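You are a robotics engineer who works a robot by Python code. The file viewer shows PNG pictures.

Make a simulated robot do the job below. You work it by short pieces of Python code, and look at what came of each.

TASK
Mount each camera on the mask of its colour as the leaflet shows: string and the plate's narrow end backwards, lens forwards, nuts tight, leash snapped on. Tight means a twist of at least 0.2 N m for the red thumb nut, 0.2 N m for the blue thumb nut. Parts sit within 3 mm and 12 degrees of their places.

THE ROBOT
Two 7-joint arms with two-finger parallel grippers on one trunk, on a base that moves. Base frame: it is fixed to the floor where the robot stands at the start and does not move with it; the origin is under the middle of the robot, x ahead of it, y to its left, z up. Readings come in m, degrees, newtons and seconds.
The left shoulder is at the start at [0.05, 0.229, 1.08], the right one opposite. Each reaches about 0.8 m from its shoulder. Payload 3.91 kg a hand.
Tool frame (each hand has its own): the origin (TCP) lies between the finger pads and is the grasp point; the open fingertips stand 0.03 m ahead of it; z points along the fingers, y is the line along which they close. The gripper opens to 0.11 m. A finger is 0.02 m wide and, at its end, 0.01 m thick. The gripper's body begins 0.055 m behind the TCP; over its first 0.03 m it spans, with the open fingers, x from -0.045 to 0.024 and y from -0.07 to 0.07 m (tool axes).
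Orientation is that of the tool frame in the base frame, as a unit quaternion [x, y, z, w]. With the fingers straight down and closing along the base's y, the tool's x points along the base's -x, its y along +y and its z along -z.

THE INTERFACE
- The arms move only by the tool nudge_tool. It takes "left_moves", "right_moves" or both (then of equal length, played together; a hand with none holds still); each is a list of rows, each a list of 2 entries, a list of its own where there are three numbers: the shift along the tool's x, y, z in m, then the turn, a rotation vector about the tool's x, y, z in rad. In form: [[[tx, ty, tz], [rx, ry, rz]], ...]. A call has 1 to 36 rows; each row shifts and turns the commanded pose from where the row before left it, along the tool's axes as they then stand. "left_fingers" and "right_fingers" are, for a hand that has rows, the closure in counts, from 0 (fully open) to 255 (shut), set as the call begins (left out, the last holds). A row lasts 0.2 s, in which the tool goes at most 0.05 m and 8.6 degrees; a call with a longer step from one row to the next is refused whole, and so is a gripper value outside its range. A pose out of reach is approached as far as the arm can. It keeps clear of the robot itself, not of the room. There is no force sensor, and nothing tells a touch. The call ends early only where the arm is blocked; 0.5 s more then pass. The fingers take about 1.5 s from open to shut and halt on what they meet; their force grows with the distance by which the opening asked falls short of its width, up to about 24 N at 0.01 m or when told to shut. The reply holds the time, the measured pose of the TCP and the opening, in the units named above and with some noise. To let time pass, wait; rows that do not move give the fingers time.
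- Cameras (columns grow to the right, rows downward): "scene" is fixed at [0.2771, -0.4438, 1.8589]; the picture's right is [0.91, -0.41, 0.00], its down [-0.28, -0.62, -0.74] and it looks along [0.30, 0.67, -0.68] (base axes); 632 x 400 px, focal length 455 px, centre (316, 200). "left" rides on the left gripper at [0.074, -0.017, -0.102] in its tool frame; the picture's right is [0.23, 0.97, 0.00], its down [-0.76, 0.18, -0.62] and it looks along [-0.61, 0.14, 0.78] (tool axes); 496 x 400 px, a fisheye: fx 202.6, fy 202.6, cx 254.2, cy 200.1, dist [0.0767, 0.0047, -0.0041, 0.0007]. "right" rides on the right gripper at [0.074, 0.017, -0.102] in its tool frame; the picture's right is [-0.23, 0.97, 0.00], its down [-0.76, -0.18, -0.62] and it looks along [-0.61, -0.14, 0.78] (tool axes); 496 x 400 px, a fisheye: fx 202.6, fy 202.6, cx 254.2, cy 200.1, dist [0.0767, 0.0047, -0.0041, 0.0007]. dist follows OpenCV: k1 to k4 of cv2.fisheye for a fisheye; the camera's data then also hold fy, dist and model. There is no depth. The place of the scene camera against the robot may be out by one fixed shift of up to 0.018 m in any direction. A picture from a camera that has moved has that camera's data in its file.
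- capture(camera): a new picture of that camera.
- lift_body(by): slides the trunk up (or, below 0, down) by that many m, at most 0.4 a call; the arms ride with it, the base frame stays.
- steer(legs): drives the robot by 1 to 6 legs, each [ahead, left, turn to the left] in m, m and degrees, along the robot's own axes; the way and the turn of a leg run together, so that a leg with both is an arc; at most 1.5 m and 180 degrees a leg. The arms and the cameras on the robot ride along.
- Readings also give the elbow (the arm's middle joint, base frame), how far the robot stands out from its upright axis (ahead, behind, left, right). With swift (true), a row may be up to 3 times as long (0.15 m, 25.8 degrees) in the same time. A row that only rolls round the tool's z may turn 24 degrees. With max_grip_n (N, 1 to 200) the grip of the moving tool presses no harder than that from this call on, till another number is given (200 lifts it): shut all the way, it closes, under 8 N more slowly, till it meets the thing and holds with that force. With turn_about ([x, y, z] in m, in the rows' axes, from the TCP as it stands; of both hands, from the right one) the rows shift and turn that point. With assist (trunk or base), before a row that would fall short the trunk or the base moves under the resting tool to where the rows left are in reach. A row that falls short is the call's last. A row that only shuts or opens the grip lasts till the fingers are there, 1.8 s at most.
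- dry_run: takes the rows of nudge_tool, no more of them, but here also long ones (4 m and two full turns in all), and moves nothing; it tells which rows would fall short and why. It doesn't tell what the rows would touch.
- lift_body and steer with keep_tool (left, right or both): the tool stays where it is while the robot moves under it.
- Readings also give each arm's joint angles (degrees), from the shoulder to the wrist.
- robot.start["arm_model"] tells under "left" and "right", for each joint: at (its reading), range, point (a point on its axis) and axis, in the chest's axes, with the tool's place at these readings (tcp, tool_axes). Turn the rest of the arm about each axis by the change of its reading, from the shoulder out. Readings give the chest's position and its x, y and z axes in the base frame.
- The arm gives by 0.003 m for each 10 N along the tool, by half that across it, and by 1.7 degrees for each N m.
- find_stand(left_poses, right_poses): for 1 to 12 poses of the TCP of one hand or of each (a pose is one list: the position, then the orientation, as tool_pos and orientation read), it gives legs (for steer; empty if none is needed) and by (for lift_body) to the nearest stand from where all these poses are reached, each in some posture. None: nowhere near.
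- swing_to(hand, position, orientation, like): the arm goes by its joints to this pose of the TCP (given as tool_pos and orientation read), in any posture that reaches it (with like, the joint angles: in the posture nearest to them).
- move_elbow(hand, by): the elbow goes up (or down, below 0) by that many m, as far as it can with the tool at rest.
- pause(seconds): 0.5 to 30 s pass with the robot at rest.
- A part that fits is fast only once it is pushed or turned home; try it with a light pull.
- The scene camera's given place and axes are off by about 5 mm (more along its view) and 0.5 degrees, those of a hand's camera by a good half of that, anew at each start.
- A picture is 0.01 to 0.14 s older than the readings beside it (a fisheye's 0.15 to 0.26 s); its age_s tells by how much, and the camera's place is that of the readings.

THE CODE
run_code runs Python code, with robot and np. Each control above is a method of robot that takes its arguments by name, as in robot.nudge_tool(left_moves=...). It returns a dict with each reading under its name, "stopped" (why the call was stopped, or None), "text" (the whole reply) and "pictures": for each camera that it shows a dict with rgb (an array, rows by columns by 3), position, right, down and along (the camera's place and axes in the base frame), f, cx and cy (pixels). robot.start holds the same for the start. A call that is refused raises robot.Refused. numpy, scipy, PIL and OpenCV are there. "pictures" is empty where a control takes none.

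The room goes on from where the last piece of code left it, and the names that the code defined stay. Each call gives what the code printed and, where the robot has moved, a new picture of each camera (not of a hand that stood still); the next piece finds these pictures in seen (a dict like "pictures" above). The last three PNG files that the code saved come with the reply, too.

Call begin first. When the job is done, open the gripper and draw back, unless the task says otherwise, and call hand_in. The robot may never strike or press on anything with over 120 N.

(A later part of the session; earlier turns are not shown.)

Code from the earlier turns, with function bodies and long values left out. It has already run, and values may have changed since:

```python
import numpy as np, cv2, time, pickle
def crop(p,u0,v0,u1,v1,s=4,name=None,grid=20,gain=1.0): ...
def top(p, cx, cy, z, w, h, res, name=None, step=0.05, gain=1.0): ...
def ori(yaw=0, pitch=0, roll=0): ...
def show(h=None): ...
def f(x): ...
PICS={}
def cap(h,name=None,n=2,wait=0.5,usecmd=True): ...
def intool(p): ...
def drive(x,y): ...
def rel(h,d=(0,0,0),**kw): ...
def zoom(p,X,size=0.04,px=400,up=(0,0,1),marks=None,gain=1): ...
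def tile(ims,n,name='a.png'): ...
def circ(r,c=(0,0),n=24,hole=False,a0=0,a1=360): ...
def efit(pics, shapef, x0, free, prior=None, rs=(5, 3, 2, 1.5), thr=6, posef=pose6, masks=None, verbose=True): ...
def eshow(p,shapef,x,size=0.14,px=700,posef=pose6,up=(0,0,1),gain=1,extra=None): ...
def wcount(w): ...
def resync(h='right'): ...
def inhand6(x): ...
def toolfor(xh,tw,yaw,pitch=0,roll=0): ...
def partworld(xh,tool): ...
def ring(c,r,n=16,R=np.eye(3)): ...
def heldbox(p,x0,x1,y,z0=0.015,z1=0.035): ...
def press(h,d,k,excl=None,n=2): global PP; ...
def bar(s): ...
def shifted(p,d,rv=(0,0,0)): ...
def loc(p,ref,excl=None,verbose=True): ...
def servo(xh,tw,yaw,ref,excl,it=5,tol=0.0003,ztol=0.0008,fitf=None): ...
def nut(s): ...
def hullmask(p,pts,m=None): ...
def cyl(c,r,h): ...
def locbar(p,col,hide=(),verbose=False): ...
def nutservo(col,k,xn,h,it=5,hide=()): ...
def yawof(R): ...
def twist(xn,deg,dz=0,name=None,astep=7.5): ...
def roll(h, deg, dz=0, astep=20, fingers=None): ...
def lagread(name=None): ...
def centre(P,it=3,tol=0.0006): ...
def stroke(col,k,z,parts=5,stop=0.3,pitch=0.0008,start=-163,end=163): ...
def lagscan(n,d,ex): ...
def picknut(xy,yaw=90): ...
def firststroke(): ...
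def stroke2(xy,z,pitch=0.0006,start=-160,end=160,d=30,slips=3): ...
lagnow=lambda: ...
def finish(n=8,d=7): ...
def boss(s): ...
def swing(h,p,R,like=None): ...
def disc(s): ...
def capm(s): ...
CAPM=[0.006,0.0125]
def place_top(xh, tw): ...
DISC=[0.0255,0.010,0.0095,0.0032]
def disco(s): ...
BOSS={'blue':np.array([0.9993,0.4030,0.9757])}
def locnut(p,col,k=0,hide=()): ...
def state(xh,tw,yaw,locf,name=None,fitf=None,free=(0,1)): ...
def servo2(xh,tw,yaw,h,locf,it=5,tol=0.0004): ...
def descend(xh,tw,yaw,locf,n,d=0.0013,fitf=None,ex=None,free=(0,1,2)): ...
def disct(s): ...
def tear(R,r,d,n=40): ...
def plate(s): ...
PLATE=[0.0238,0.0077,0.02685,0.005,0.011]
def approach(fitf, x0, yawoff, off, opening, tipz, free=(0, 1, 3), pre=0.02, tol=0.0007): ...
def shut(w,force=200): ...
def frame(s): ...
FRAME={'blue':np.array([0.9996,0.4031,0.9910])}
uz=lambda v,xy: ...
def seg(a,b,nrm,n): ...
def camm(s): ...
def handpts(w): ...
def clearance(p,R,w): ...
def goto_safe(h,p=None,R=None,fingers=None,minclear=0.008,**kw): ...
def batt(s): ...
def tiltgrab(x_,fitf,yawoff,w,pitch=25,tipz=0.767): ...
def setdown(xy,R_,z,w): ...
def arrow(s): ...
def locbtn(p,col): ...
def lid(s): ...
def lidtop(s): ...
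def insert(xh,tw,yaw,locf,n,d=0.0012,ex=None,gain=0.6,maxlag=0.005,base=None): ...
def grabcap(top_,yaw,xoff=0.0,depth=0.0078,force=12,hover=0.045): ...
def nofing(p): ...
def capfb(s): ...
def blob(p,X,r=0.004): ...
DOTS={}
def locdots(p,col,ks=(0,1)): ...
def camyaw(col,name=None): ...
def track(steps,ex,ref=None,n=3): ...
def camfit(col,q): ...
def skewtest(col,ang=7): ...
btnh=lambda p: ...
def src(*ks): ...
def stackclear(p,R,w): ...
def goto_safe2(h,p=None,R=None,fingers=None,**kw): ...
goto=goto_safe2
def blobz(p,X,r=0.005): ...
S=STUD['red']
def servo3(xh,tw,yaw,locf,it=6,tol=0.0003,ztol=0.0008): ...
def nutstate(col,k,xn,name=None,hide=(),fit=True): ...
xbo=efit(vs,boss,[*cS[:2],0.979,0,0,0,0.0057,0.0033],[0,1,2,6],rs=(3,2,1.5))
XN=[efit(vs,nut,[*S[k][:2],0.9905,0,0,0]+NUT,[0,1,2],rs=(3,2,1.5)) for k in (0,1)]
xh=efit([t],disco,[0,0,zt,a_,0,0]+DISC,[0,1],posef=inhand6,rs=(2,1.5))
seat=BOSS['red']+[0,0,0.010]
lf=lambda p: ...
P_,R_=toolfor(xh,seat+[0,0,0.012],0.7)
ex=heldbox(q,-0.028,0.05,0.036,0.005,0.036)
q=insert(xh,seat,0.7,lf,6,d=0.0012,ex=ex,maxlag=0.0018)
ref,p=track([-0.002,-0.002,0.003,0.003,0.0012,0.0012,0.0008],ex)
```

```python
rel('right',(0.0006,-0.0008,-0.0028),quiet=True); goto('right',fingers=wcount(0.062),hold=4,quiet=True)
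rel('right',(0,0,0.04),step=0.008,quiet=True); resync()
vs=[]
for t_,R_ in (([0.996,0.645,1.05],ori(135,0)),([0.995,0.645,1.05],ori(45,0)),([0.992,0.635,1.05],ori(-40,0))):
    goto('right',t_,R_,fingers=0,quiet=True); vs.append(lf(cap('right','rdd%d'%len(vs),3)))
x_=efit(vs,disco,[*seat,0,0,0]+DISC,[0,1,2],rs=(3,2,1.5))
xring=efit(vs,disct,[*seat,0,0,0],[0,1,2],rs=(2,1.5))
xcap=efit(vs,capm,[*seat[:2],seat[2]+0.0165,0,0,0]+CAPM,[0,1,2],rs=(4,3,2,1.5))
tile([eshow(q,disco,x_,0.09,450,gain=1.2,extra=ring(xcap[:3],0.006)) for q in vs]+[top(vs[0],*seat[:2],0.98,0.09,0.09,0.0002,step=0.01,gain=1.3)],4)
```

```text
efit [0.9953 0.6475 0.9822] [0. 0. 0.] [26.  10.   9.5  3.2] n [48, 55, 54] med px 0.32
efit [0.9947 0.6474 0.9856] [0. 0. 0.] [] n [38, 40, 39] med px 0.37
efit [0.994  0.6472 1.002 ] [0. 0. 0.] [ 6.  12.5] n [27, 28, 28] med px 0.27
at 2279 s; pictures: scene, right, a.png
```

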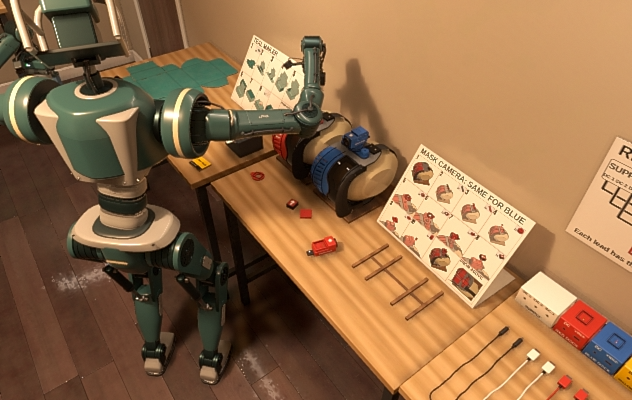

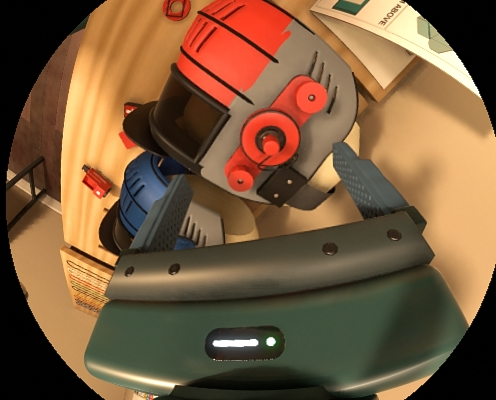

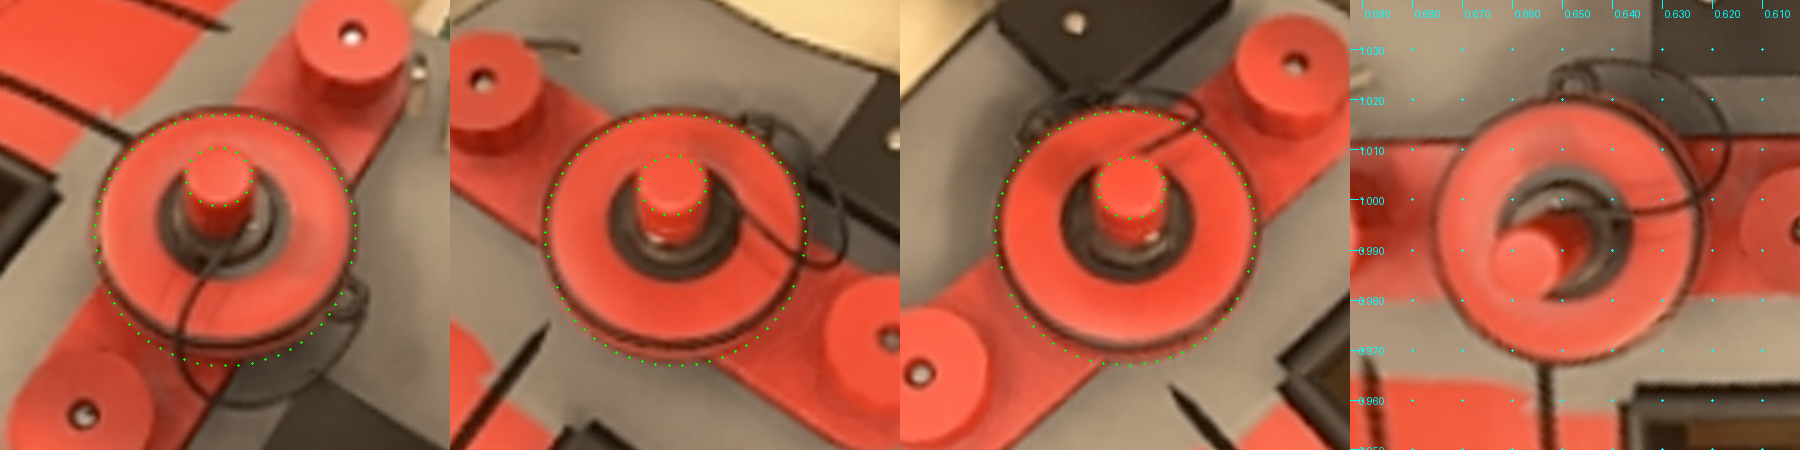

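```python
goto('right',[0.985,0.645,1.06],ori(0,0),quiet=True)
xc,p=grabcap(xcap[:3],0)
goto('right',place_top(xc,[*XN[0][:2],0.991+0.0127+0.009]),step=0.008,quiet=True); p=resync()
goto('right',place_top(xc,[*XN[0][:2],0.991+0.0127+0.003]),step=0.003,quiet=True); p=cap('right',None,2,usecmd=False); print(partworld(xc,p['tool'])[0])
crop(p,200,110,380,220,5,'a.png',gain=1.2)
```

```text
right at [0.9934 0.6469 1.0473] ypr [ 0.2 -0.1 -0.1] err [-0.6 -0.3  0.3] [-0.1  0.1  0.2] w 0.0364
cap - tcp [0.32 0.46 0.64]
right at [0.9941 0.6472 1.0334] ypr [ 0.2 -0.1 -0.1] err [ 0.1 -0.1 -0.8] [ 0.1  0.  -0.1] w 0.0122
efit [-0.0004 -0.0007  0.0216] [0. 0. 0.] [ 6.  12.5] n [8] med px 0.25
x before grip -0.0003703315989896045
[0.9978 0.6006 1.0069]
at 2292 s; pictures: scene, right, a.png
```

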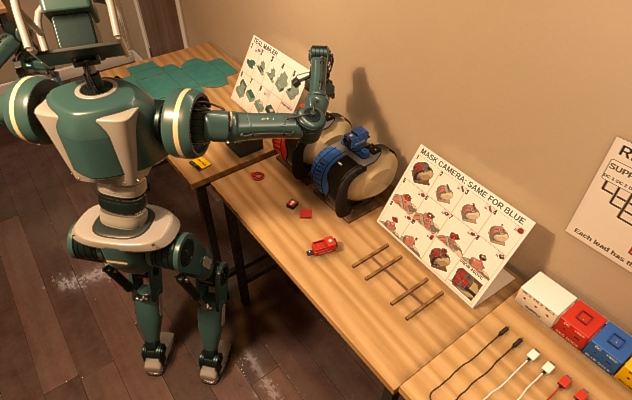

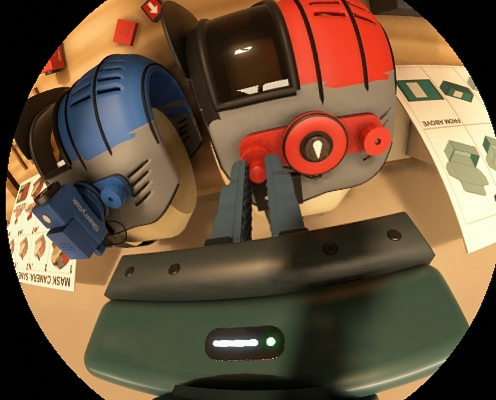

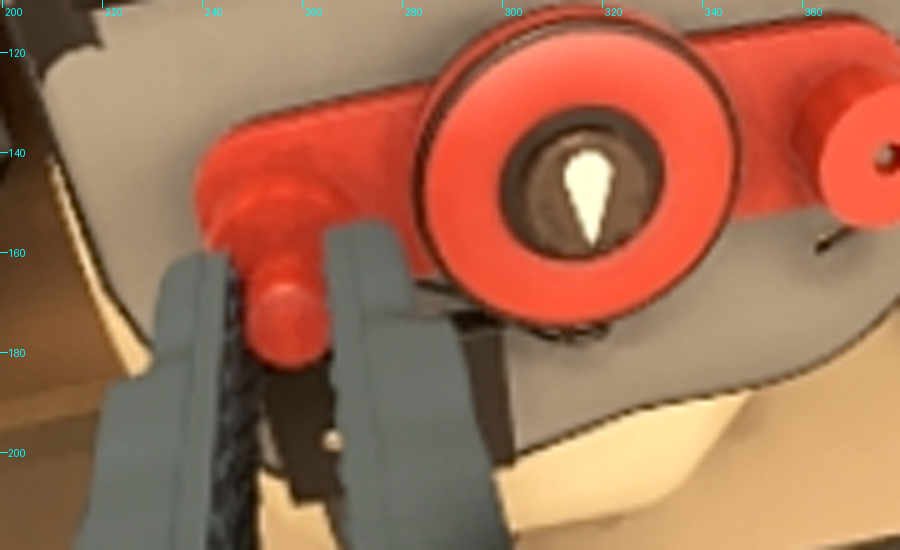

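```python
ex=heldbox(p,-0.01,0.01,0.01,0.02,0.036)
rel('right',(-0.0008,0,0),quiet=True)
p=press('right',(0,0,-0.0012),3,ex)
goto('right',fingers=wcount(0.022),hold=4,quiet=True); rel('right',(0,0,0.03),step=0.006,quiet=True)
goto('right',[1.03,0.635,1.055],ori(0,0),fingers=wcount(0.08),quiet=True,max_grip_n=200); p=lf(cap('right','rdd5',3))
xcap=efit([p],capm,[*S[0][:2],1.0036,0,0,0]+CAPM,[0,1],rs=(4,3,2,1.5))
xk=efit([p],disct,[*seat,0,0,0],[0,1],rs=(2,1.5))
top(p,1.0,0.645,0.9895,0.15,0.10,0.00015,'a.png',step=0.01,gain=1.2)
```

```text
step 0 moved mm [-0.25  0.16 -1.48] turn [0.04 0.13 0.01] total [-0.25  0.16 -1.48] read [0.9972 0.6007 1.0269] read-cmd [ 2.  -0.6 -0.1] w 0.0122
step 1 moved mm [ 0.12  0.01 -1.03] turn [0.04 0.14 0.03] total [-0.13  0.17 -2.51] read [0.9976 0.601  1.0249] read-cmd [ 2.4 -0.3 -0.9] w 0.0122
step 2 moved mm [ 0.08 -0.07 -0.56] turn [ 0.03  0.01 -0.01] total [-0.05  0.1  -3.07] read [0.9977 0.6008 1.0248] read-cmd [ 2.5 -0.5  0.1] w 0.0122
efit [0.9971 0.6011 1.0036] [0. 0. 0.] [ 6.  12.5] n [28] med px 0.30
efit [0.9947 0.6475 0.9857] [0. 0. 0.] [] n [40] med px 0.43
at 2300 s; pictures: scene, right, a.png
```

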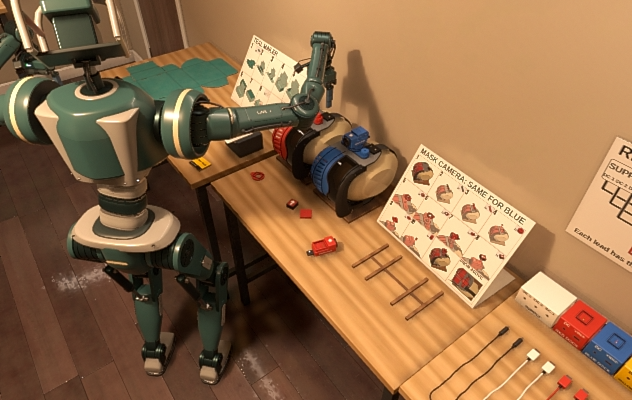

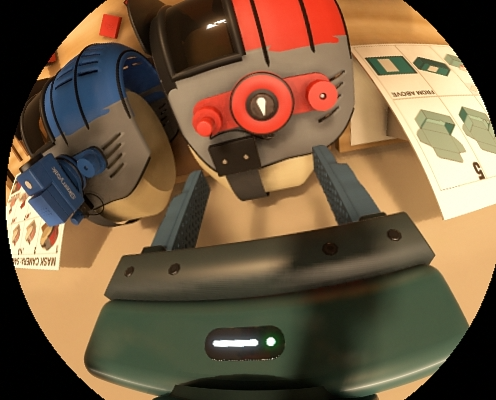

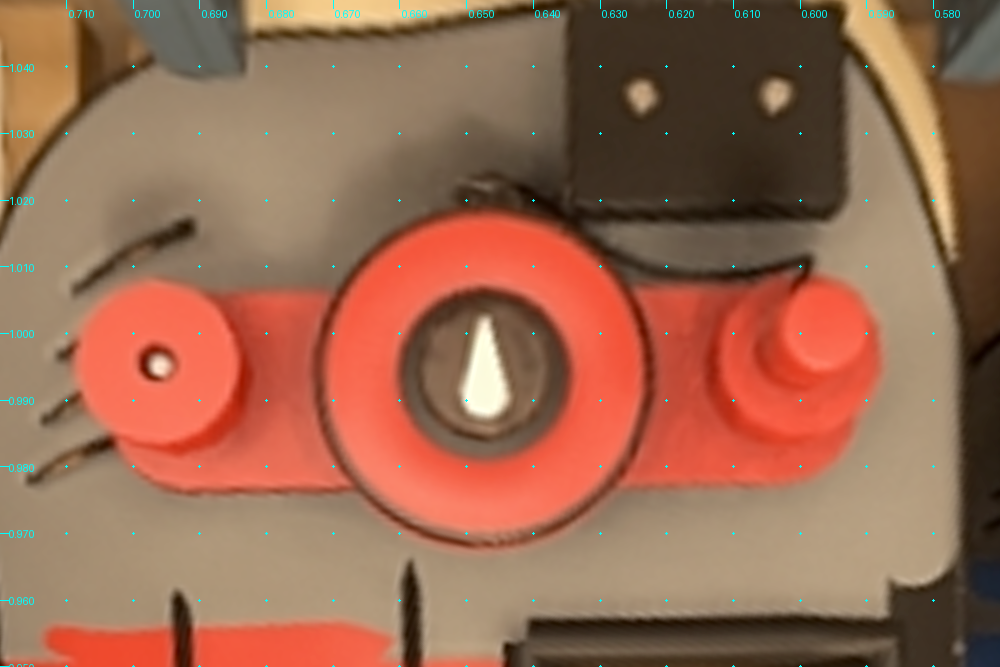

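```python
goto('right',[0.98,0.65,1.08],ori(50,0),quiet=True); goto('right',[0.80,0.68,1.06],ori(90,0),quiet=True)
drive(0.27,0.70)
goto('right',[0.76,0.70,0.92],ori(90,0),fingers=wcount(0.06)); resync(); goto('right',[0.765,0.70,0.85],ori(90,0),quiet=True); show('right')
p=cap('right','rp0',3)
xpl=efit([p],plate,[0.782,0.692,0.765,108,0,0]+PLATE,[0,1,3],rs=(6,4,3,2,1.5))
for yo in (-37,-30,-18,-10): print(yo,[round(clearance([xpl[0],xpl[1],z],ori(xpl[3]+yo,0),0.06),4) for z in (0.791,0.81,0.83)])
tile([eshow(p,plate,xpl,0.08,500,gain=1.2),top(p,0.76,0.70,0.765,0.2,0.2,0.0004)],2)
```

```text
left p [0.2062 1.2733 1.0875] ypr [45.4 -0.   0. ] w 0.1098 q [31.7, 77.4, -9.4, 108.5, 86.6, -115.0, 22.3] elb [-0.034  1.15   1.154]
right p [0.7547 0.7623 1.0589] ypr [89.7  0.2 -0.1] w 0.0799 q [69.1, 67.0, -55.8, 118.5, 89.8, -106.6, 4.7] elb [0.76  0.473 1.163]
base [0.2662 0.7008 0.    ] 57.7 chest [0.2675 0.702  1.2019] t 2306.2
right at [0.7613 0.7024 0.9212] ypr [89.7  0.2 -0.1] err [1.3 2.4 1.2] [ 0.2 -0.1 -0.3] w 0.0598
right p [0.7642 0.6986 0.849 ] ypr [90.2 -0.3  0.4] w 0.0598 q [42.1, 75.6, -68.1, 114.9, 69.2, -72.7, -4.7] elb [0.725 0.417 1.137]
efit [0.7829 0.6935 0.765 ] [111.41   0.     0.  ] [23.8   7.7  26.85  5.   11.  ] n [90] med px 0.25
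-37 [np.float64(0.0084), np.float64(0.0082), np.float64(0.0102)]
-30 [np.float64(0.0122), np.float64(0.0121), np.float64(0.014)]
-18 [np.float64(0.0168), np.float64(0.0167), np.float64(0.0185)]
-10 [np.float64(0.0143), np.float64(0.0141), np.float64(0.016)]
at 2310 s; pictures: scene, right, left, a.png
```

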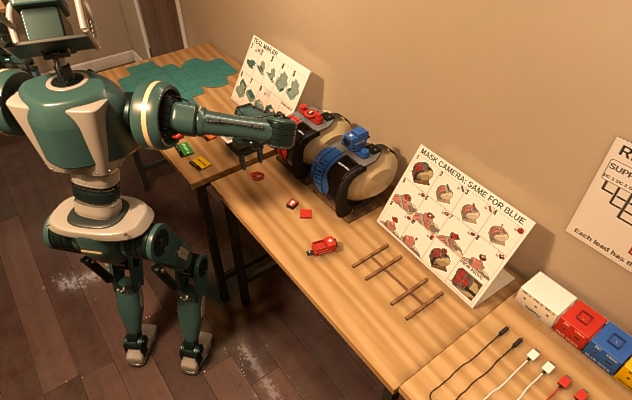

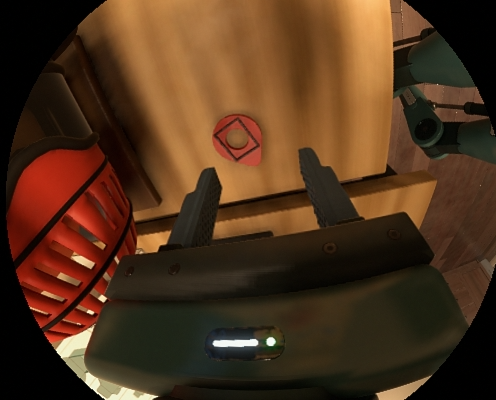

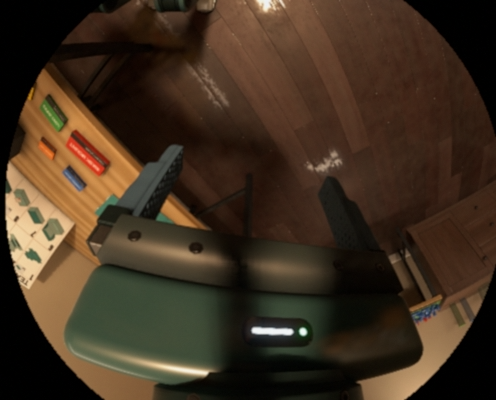

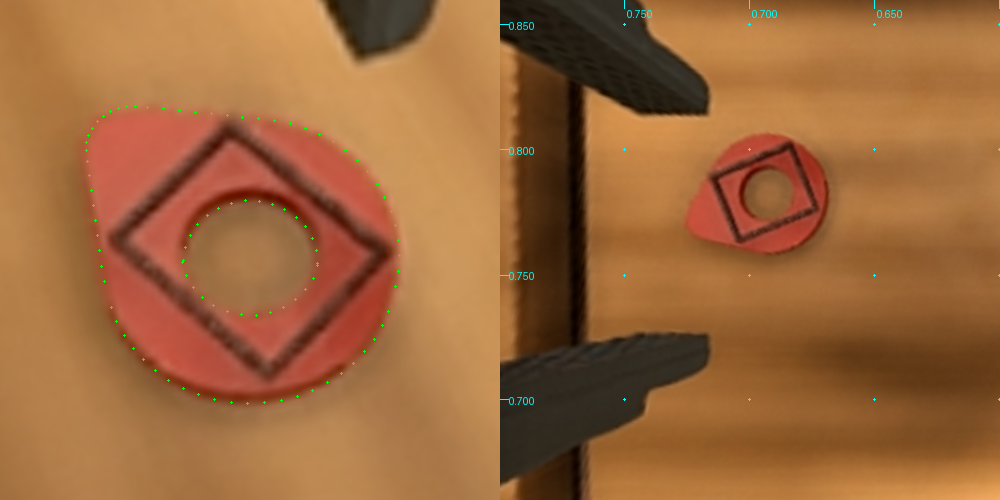

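```python
xh,p=approach(plate,xpl,-20,(0,0),0.058,0.7615); z0=p['tool'][0][2]; print(xh[:6])
shut(0.048); rel('right',(-0.002,0,0.015),step=0.005,quiet=True)
goto('right',[0.715,0.66,z0+0.012],step=0.012,quiet=True); resync(); goto('right',[0.715,0.66,z0+0.003],step=0.004,quiet=True)
p=cap('right',None,2,usecmd=False); rel('right',(0,0,z0-p['tool'][0][2]-0.0003),n=3,quiet=True)
p=cap('right',None,2,usecmd=False); tw,Rw=partworld(xh,p['tool']); print(tw)
goto('right',fingers=wcount(0.06),hold=4,quiet=True); rel('right',(0,0,0.035),step=0.01,quiet=True)
p=cap('right',None,3); xpl=efit([p],plate,[tw[0],tw[1],0.765,xpl[3],0,0]+PLATE,[0,1,3],rs=(6,4,3,2,1.5))
tile([eshow(p,plate,xpl,0.08,500,gain=1.2)],1)
```

```text
right at [0.7835 0.6915 0.8268] ypr [91.5 -0.1  0.1] err [ 0.6 -2.1  0.3] [-0.1  0.1  0.1] w 0.058
efit [0.7825 0.6923 0.765 ] [111.98   0.     0.  ] [23.8   7.7  26.85  5.   11.  ] n [89] med px 0.18
grip point - tcp [-0.36  0.57 -4.99] yaw err 0.1
grip point - tcp [ 0.27 -0.11 -0.3 ] yaw err 0.1
[   0.0001   -0.0003    0.0268 -159.8512    0.        0.    ]
opening 0.0467
[0.7143 0.6593 0.7653]
efit [0.7148 0.6597 0.765 ] [112.93   0.     0.  ] [23.8   7.7  26.85  5.   11.  ] n [87] med px 0.22
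at 2328 s; pictures: scene, right, a.png
```

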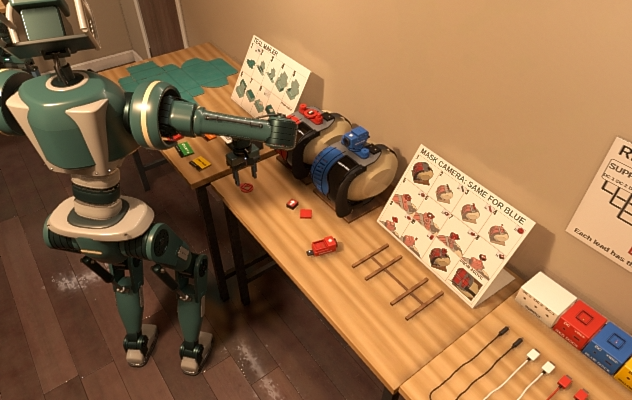

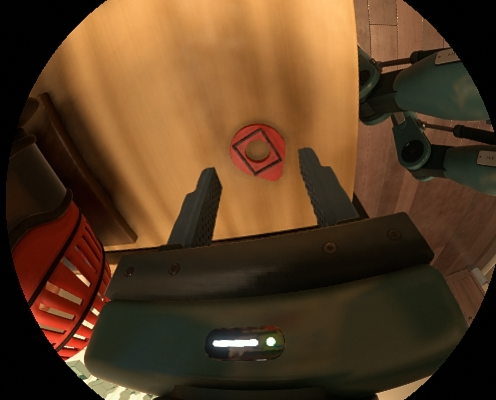

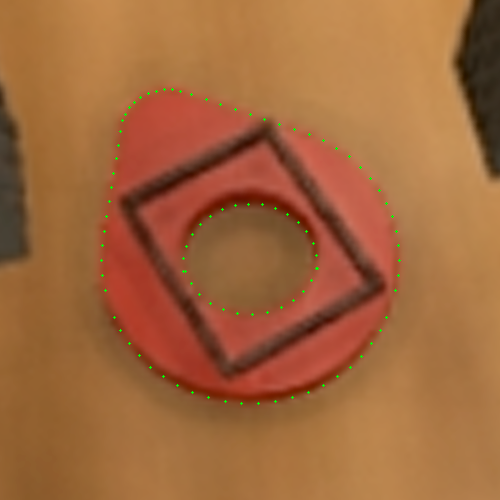

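```python
for k in ('rdd2','rdd1','rdd5'):
    a=locdots(PICS[k],'red'); b=locnut(PICS[k],'red',1); print(k,((b['tool'][0]-a['tool'][0])*1000).round(2), efit([b],disct,[*seat,0,0,0],[0,1],rs=(2,1.5),verbose=False)[:3])
xh,p=approach(plate,xpl,-37,(0,0),0.06,0.7612); print(xh[:6])
shut(0.048); rel('right',(0,0,0.03),step=0.006,quiet=True); p=cap('right','rp3',4); t=intool(p)
xh=efit([t],plate,xh,[0,1,3],posef=inhand6,rs=(3,2,1.5))
x_=efit([t],plate,xh,[0,1,2,3,4,5],posef=inhand6,rs=(2,1.5))
x_=efit([t],plate,xh,[0,1,2,3],posef=inhand6,rs=(2,1.5))
tile([eshow(t,plate,xh,0.09,600,posef=inhand6,up=(0,0,-1),gain=1.3)],1)
```

```text
rdd2 [-0.05 -0.06  0.  ] [0.9945 0.6475 0.9857]
rdd1 [-0.04 -0.28  0.  ] [0.9946 0.647  0.9857]
rdd5 [ 0.07 -0.2   0.  ] [0.9948 0.6473 0.9857]
right at [0.7136 0.6585 0.8264] ypr [76.2 -0.2  0.2] err [-1.3 -1.2  0.2] [-0.1  0.2  0.3] w 0.0597
efit [0.7136 0.6584 0.765 ] [111.74   0.     0.  ] [23.8   7.7  26.85  5.   11.  ] n [87] med px 0.17
grip point - tcp [ 0.1   0.24 -5.35] yaw err 0.2
grip point - tcp [-0.66 -0.55 -0.12] yaw err 0.4
grip point - tcp [-0.2  -0.07  0.53] yaw err 0.0
[   0.0002    0.0002    0.0257 -142.9912    0.        0.    ]
opening 0.0467
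efit [ 0.0003 -0.0001  0.0257] [-142.53    0.      0.  ] [23.8   7.7  26.85  5.   11.  ] n [68] med px 0.13
efit [0.0006 0.0001 0.0251] [-142.6     0.58   -0.56] [23.8   7.7  26.85  5.   11.  ] n [69] med px 0.10
efit [0.0006 0.0001 0.0251] [-141.82    0.      0.  ] [23.8   7.7  26.85  5.   11.  ] n [68] med px 0.12
at 2340 s; pictures: scene, right, a.png
```

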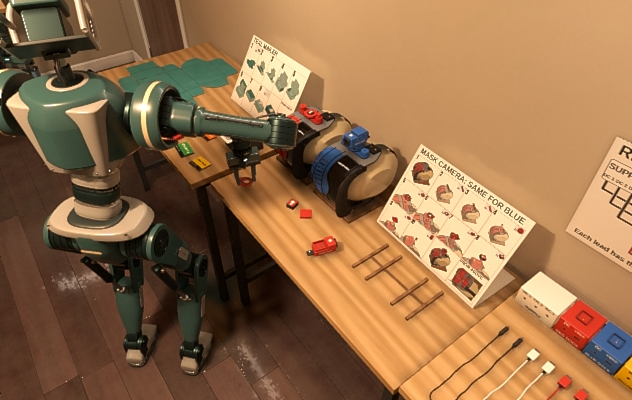

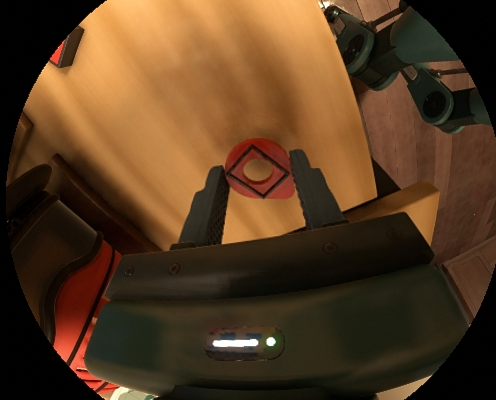

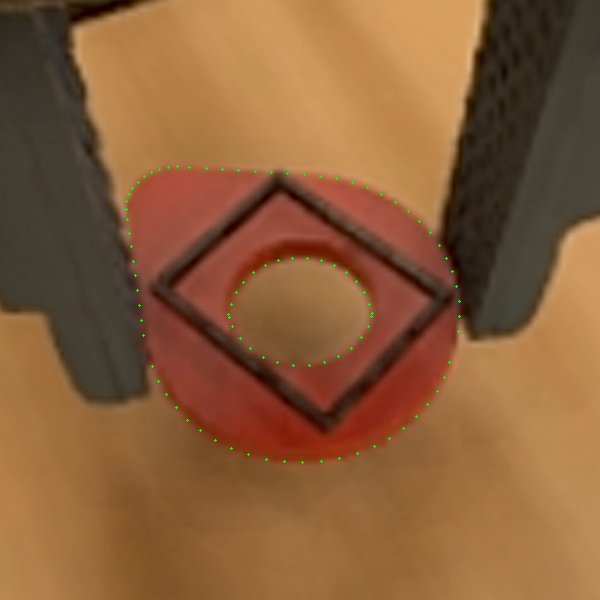

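```python
xh=np.array([0.0004,0.0,0.0254,-142.5,0,0]+PLATE)
goto('right',[0.74,0.65,0.95],ori(50,0),quiet=True); goto('right',[0.77,0.68,1.06],ori(10,0),quiet=True); drive(0.315,0.615)
seat=np.array([0.9947,0.6474,0.9912])
P_,R_=toolfor(xh,seat+[0,0,0.04],0.7); goto('right',P_,R_); resync(); show('right')
lf=lambda p:locnut(p,'red',1)
P_,R_=toolfor(xh,seat+[0,0,0.016],0.7); goto('right',P_,R_,step=0.008,quiet=True)
q=servo2(xh,seat,0.7,0.006,lf,6)
tile([zoom(q,seat,0.14,700,gain=1.2,marks=np.vstack([ring([*S[1][:2],0.9909],0.012,24),ring([*seat[:2],0.9897],0.0095,24)]))],1)
```

```text
left p [0.2573 1.1889 1.087 ] ypr [45.3 -0.   0. ] w 0.1098 q [32.1, 77.3, -9.5, 108.5, 86.6, -115.3, 22.3] elb [0.012 1.061 1.152]
right p [0.8187 0.5939 1.0583] ypr [9.7 0.2 0.1] w 0.0467 q [58.9, 84.9, -47.3, 123.5, 94.1, -101.2, 73.5] elb [0.76  0.304 1.19 ]
base [0.3163 0.6136 0.    ] 57.6 chest [0.3169 0.6163 1.2002] t 2345.2
right at [0.9944 0.6494 1.058 ] ypr [-36.9   0.1  -0.3] err [-0.7  2.2  1.4] [-0.3  0.1 -0.1] w 0.0467
right p [0.9943 0.6495 1.0581] ypr [-36.9   0.1  -0.3] w 0.0467 q [70.0, 58.8, -49.1, 75.0, 73.1, -109.9, 91.6] elb [0.814 0.427 1.151]
part - seat mm [ 0.29 -1.08 16.04] yaw -0.0 loc-cmd [ 0.2 -1.1  0. ] w 0.0467 
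part - seat mm [-0.28 -0.4   6.04] yaw -0.0 loc-cmd [-0.  -1.5  0.1] w 0.0467 
part - seat mm [-0.22 -0.46  6.09] yaw -0.0 loc-cmd [-0.2 -1.9  0.2] w 0.0467 
part - seat mm [0.15 0.37 6.78] yaw -0.0 loc-cmd [ 0.  -1.4  0.9] w 0.0467 
part - seat mm [ 0.7  -0.96  4.64] yaw -0.0 loc-cmd [ 0.7 -2.5 -0.7] w 0.0467 
part - seat mm [-0.73  0.39  7.61] yaw -0.0 loc-cmd [-0.1 -2.1  0.9] w 0.0467
at 2355 s; pictures: scene, right, left, a.png
```

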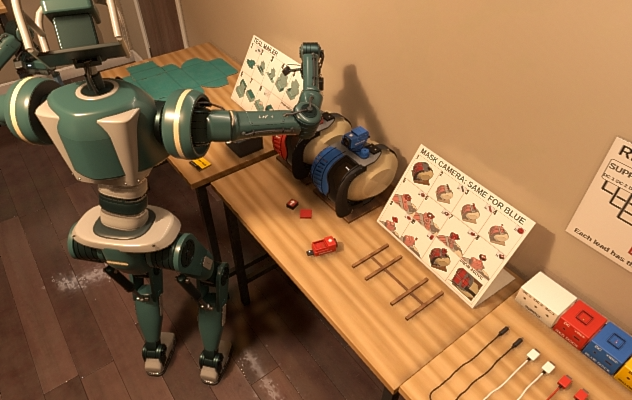

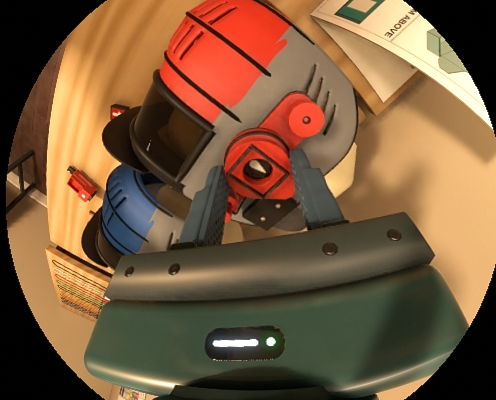

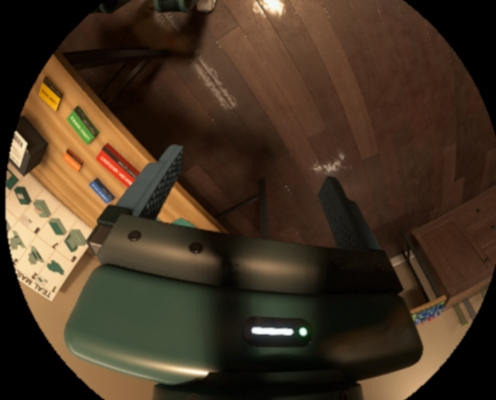

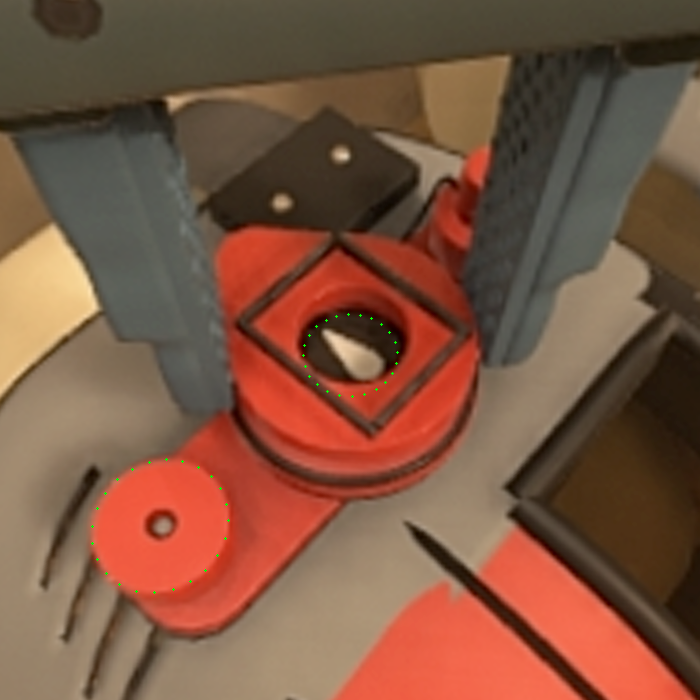

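```python
ex=heldbox(q,-0.032,0.026,0.028,0.022,0.032)
q=insert(xh,seat,0.7,lf,8,d=0.0013,ex=ex,maxlag=0.0018,base=0.0003,gain=0.4)
ref,p=track([-0.0015,-0.0015,0.0025,0.0025,0.0012,0.0012,0.0008],ex)
x_=efit([intool(p)],plate,xh,[1,2],posef=inhand6,rs=(2,1.5))
```

```text
part - seat mm [-0.72  0.31  7.61] yaw -0.0 loc-cmd [-0.  -2.1  0.9] w 0.0467 
part - seat mm [-0.25  0.29  5.56] yaw 0.0 loc-cmd [ 0.1 -2.   0.2] w 0.0467 
      moved [ 0.09  0.06 -0.96] [0.02 0.1  0.04]
part - seat mm [0.37 0.17 4.34] yaw 0.0 loc-cmd [ 0.7 -2.   0.3] w 0.0467 
      moved [ 0.71 -0.06 -1.5 ] [-0.01 -0.06  0.03]
part - seat mm [-0.11  0.36  3.15] yaw 0.0 loc-cmd [ 0.3 -1.7  0.4] w 0.0467 
      moved [-0.19  0.09 -1.56] [0.04 0.13 0.02]
part - seat mm [-0.21  0.35  2.29] yaw 0.0 loc-cmd [ 0.2 -1.6  0.8] w 0.0467 
      moved [ 0.08  0.06 -0.99] [0.01 0.09 0.05]
part - seat mm [ 0.54 -0.24  1.26] yaw -0.1 loc-cmd [ 0.8 -2.1  1.1] w 0.0467 
      moved [ 0.75 -0.56 -1.1 ] [-0.03 -0.12 -0.01]
part - seat mm [ 0.25  0.19 -0.92] yaw -0.0 loc-cmd [ 0.8 -1.7  0.2] w 0.0467 
      moved [-0.81  0.57 -1.05] [-0.05  0.01  0.05]
part - seat mm [ 0.06  0.14 -0.97] yaw -0.0 loc-cmd [ 0.6 -1.8  1.4] w 0.0467 
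      moved [-0.32 -0.12 -0.03] [ 0.07 -0.25  0.01]
part - seat mm [ 0.69 -0.1  -0.8 ] yaw -0.0 loc-cmd [ 1.2 -1.9  2.9] w 0.0467 
      moved [ 0.52 -0.14  0.32] [-0.11 -0.05 -0.05]
resists
cmd [ 0.   0.  -1.5] moved [ 0.01 -0.   -0.01] turn [0.03 0.02 0.01] read-cmd [ 1.4 -1.5  4.4] w 0.0467
cmd [ 0.  0. -3.] moved [-0.29 -0.07 -0.23] turn [ 0.15 -0.49 -0.08] read-cmd [ 1.2 -1.7  5.9] w 0.0467
cmd [ 0.   0.  -0.5] moved [-0.04 -0.1  -0.18] turn [ 0.21 -0.19  0.  ] read-cmd [ 1.  -1.9  3.1] w 0.0467
cmd [0. 0. 2.] moved [-0.09 -0.07 -0.18] turn [ 0.17 -0.19 -0.03] read-cmd [ 1.1 -1.8  0.6] w 0.0467
cmd [0.  0.  3.2] moved [-0.13 -0.07 -0.21] turn [ 0.12 -0.22 -0.03] read-cmd [ 1.2 -1.3 -0.7] w 0.0467
cmd [0.  0.  4.4] moved [-0.13 -0.02 -0.21] turn [ 0.06 -0.24 -0.02] read-cmd [ 1.2 -1.3 -1.8] w 0.0467
cmd [0.  0.  5.2] moved [-0.17  0.01 -0.2 ] turn [ 0.04 -0.25 -0.04] read-cmd [ 1.2 -1.3 -2.6] w 0.0467
efit [ 0.0004 -0.0003  0.0249] [-142.5    0.     0. ] [23.8   7.7  26.85  5.   11.  ] n [62] med px 0.16
at 2373 s; pictures: scene, right
```

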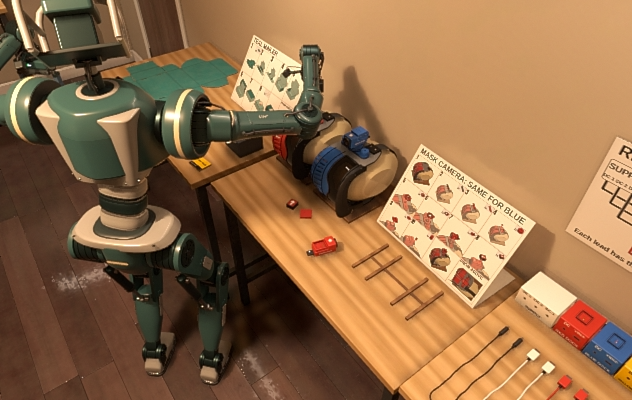

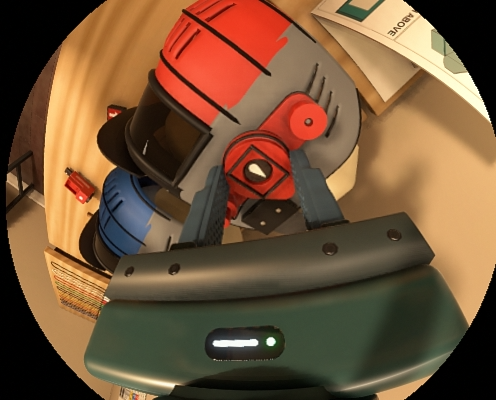

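```python
rel('right',(0.0003,-0.0003,-0.0026),quiet=True); goto('right',fingers=wcount(0.055),hold=4,quiet=True)
rel('right',(0,0,0.04),step=0.008,quiet=True); resync(); lf=lambda p:locdots(p,'red')
vs=[]
for t_,R_ in (([0.995,0.645,1.055],ori(-50,0)),([1.015,0.635,1.055],ori(0,0)),([0.995,0.655,1.055],ori(90,0)),([0.985,0.655,1.055],ori(170,0))):
    goto('right',t_,R_,fingers=wcount(0.09),quiet=True); vs.append(lf(cap('right','rpp%d'%len(vs),3)))
xf=efit(vs,frame,[0.9947,0.6474,0.9932,0.7,0,0,0.0345,0.0285,0.0016,0.002],[0,1,2,3,6,7,8],rs=(1.5,1.2,1))
xhole=efit(vs,lambda s:[(*circ(s[0],n=30,hole=True),None,0)],[0.9947,0.6474,0.9912,0,0,0,0.011],[0,1,2,6],rs=(2,1.5))
tile([eshow(q,frame,xf,0.07,450,gain=1.2) for q in vs],4)
top(vs[1],1.0,0.645,0.992,0.15,0.10,0.00015,'b.png',step=0.01,gain=1.2)
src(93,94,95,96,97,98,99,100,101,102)
```

```text
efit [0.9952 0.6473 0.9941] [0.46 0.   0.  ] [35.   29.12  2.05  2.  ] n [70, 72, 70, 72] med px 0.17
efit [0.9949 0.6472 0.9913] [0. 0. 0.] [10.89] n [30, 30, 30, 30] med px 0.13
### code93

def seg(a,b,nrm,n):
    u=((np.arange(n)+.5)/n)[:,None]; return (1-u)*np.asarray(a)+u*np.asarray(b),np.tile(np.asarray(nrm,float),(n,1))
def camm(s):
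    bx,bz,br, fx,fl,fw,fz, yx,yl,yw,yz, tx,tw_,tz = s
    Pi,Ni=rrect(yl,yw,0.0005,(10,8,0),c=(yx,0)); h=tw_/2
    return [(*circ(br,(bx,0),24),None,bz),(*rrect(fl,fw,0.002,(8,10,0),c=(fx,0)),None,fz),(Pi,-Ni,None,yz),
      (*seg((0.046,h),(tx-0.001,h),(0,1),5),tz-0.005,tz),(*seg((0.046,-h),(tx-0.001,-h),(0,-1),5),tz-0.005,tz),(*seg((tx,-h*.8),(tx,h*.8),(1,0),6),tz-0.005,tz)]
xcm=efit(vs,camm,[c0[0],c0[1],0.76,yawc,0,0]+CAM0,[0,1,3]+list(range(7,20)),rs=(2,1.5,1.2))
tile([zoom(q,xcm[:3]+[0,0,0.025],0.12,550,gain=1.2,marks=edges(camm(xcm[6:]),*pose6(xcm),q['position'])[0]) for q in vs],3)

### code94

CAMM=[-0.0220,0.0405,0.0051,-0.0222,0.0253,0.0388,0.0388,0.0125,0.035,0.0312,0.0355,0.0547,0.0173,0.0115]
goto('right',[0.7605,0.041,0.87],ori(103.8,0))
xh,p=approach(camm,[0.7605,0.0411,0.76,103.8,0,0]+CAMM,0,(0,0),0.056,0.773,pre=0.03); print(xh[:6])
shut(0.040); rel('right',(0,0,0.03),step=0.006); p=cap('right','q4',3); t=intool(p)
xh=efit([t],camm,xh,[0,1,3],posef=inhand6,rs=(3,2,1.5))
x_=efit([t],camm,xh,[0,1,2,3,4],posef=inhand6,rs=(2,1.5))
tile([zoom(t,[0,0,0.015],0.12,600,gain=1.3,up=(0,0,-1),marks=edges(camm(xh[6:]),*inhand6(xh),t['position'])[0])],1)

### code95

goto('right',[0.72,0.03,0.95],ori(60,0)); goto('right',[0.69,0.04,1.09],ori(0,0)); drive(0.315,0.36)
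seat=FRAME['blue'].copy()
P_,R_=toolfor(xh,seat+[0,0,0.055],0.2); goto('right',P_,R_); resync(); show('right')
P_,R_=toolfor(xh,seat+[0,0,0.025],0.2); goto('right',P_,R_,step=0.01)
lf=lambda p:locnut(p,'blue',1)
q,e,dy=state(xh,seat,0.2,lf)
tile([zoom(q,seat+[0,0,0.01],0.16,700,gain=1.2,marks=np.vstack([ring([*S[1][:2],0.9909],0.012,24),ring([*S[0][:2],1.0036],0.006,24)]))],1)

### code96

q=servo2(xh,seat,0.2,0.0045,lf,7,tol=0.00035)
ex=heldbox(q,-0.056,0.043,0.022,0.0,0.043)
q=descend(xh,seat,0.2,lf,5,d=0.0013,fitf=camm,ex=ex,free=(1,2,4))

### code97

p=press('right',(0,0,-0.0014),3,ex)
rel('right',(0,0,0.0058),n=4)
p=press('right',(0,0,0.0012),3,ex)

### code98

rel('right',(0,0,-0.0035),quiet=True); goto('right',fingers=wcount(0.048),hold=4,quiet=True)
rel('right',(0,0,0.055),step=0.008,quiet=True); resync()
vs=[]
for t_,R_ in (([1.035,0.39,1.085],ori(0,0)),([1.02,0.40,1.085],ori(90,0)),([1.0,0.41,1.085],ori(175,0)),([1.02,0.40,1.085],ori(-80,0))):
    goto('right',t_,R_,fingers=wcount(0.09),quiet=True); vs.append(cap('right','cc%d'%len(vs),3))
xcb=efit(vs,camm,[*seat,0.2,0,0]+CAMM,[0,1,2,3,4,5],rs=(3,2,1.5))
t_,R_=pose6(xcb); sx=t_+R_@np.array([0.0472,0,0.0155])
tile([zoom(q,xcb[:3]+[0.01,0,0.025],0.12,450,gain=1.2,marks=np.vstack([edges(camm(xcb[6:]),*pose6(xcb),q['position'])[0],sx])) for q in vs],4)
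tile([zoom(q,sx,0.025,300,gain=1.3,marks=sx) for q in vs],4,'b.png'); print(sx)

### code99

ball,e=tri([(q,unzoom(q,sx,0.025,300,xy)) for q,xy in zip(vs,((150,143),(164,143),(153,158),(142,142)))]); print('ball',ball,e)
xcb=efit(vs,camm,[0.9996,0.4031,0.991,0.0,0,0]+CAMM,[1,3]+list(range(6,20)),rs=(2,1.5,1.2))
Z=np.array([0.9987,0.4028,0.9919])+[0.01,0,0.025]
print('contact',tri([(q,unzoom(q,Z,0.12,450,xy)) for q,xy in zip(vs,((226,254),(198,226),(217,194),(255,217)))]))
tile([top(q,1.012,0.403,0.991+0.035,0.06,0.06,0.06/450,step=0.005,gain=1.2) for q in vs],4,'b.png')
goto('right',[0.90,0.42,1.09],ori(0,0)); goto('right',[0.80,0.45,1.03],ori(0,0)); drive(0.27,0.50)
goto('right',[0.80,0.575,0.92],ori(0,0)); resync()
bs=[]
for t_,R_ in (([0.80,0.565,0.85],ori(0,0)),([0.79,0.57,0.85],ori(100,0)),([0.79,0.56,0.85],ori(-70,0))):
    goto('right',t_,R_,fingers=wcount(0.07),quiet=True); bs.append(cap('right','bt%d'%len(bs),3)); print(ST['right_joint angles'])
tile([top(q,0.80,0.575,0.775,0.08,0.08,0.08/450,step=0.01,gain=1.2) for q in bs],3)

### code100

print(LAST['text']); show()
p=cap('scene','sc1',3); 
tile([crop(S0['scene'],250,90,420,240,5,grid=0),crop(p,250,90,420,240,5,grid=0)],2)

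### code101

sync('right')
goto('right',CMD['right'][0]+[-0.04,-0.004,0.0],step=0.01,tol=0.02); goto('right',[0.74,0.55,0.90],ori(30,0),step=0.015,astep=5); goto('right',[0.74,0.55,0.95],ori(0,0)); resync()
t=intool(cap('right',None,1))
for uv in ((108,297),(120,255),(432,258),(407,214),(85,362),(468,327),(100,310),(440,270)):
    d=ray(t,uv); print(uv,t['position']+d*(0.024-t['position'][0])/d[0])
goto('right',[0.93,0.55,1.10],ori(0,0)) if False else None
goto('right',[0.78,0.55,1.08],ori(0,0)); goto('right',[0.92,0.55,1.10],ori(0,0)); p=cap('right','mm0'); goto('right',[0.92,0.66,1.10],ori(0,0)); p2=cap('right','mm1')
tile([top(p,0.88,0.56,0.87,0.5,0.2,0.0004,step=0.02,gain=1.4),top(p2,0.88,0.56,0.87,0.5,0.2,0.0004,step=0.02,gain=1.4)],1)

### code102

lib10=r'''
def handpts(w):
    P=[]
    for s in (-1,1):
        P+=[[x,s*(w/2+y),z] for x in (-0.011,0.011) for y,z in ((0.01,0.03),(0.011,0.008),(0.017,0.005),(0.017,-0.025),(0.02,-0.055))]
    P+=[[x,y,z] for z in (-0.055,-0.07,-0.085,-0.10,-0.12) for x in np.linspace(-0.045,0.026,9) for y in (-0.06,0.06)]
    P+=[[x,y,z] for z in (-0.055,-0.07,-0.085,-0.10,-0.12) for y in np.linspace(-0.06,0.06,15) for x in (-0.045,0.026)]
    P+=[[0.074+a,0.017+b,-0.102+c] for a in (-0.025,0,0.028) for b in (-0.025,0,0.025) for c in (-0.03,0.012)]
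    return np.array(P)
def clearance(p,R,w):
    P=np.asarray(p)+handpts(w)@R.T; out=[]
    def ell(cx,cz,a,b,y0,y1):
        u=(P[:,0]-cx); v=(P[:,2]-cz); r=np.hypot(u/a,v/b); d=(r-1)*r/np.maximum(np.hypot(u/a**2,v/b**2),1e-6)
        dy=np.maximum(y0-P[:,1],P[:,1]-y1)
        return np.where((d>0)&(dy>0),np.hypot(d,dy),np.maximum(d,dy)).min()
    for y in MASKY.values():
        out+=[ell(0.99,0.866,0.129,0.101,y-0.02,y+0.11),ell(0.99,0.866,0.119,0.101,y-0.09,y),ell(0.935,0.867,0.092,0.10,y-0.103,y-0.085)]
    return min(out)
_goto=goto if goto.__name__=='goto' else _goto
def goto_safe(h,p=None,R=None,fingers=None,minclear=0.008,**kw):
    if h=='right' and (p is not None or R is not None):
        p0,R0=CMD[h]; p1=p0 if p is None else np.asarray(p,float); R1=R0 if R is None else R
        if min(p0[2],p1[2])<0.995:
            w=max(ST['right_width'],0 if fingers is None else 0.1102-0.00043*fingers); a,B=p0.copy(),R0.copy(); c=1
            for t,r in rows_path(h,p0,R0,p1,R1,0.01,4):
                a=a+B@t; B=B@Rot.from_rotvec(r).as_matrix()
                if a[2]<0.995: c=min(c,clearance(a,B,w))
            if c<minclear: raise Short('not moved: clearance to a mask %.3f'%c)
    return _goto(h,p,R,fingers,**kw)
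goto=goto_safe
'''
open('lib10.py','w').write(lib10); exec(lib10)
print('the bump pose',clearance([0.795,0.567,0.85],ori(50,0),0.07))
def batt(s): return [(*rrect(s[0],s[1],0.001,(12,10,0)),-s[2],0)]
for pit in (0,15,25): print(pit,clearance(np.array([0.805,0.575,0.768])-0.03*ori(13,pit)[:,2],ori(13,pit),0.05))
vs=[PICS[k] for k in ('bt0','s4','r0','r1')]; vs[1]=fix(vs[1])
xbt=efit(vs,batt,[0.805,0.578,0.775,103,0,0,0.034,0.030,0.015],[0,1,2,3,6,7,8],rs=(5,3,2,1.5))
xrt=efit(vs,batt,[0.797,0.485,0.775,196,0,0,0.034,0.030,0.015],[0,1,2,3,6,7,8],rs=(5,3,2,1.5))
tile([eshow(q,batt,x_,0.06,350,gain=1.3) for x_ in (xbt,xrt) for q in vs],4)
at 2387 s; pictures: scene, right, a.png, b.png
```

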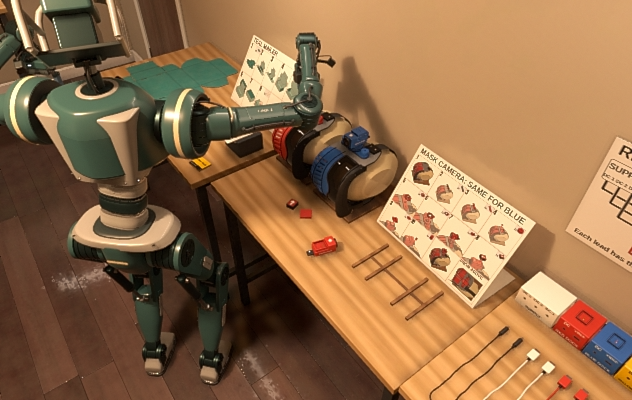

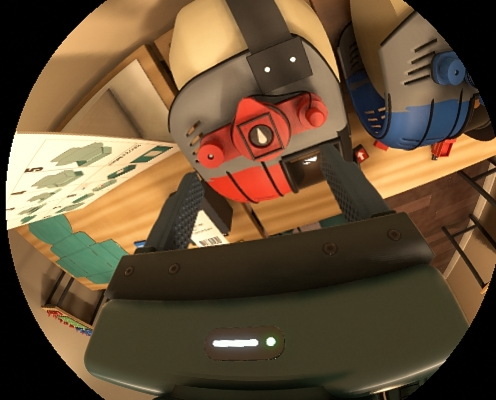

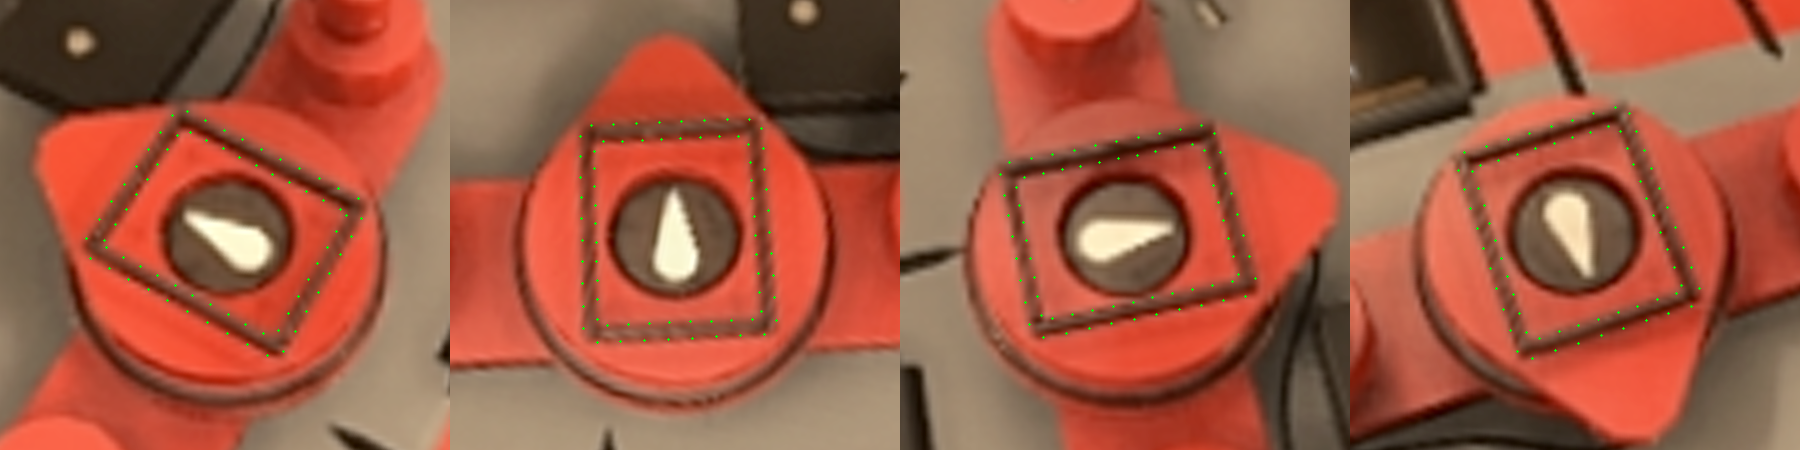

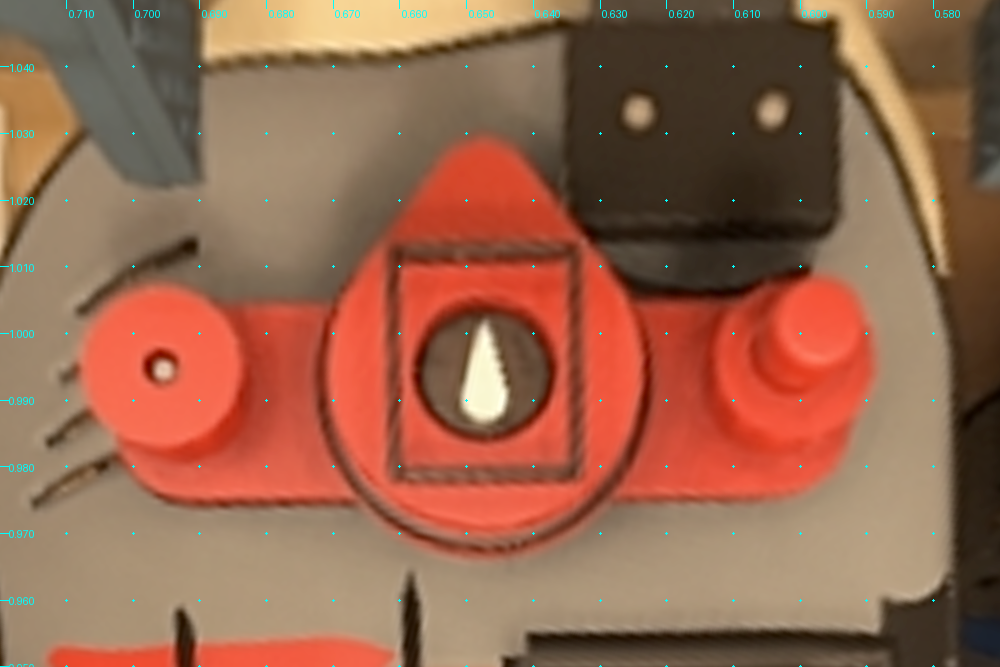

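```python
FRAME['red']=np.array([0.9951,0.6473,0.991])
goto('right',[0.97,0.65,1.08],ori(120,0),quiet=True); goto('right',[0.78,0.60,1.06],ori(100,0),quiet=True)
drive(0.26,0.36)
goto('right',[0.74,0.27,0.93],ori(110,0),fingers=wcount(0.08)); resync()
goto('right',[0.755,0.265,0.875],ori(90,0),quiet=True); pa=cap('right','rq0',3)
goto('right',[0.745,0.255,0.875],ori(168,0),quiet=True); pb=cap('right','rq1',3); show('right')
tile([top(q,0.755,0.255,0.797,0.12,0.12,0.0002,step=0.01,gain=1.2) for q in (pa,pb)],2)
```

```text
left p [0.2014 0.934  1.0875] ypr [45.1  0.1 -0.1] w 0.1098 q [31.2, 77.1, -8.8, 108.6, 86.3, -115.2, 22.3] elb [-0.043  0.811  1.151]
right p [0.7236 0.3452 1.0588] ypr [100.   -0.2   0. ] w 0.0898 q [63.8, 84.6, -52.4, 130.6, 95.7, -100.4, -9.1] elb [0.707 0.053 1.194]
base [0.2588 0.3604 0.    ] 57.6 chest [0.2601 0.3614 1.2016] t 2393.5
right at [0.7387 0.2706 0.9308] ypr [110.1   0.2  -0. ] err [-1.3  0.6  0.8] [0.2 0.  0.1] w 0.0798
right p [0.748  0.2548 0.873 ] ypr [168.    0.    0.1] w 0.0798 q [37.5, 97.5, -71.5, 124.1, 74.9, -59.0, -90.9] elb [0.667 0.01  1.225]
at 2400 s; pictures: scene, right, left, a.png
```

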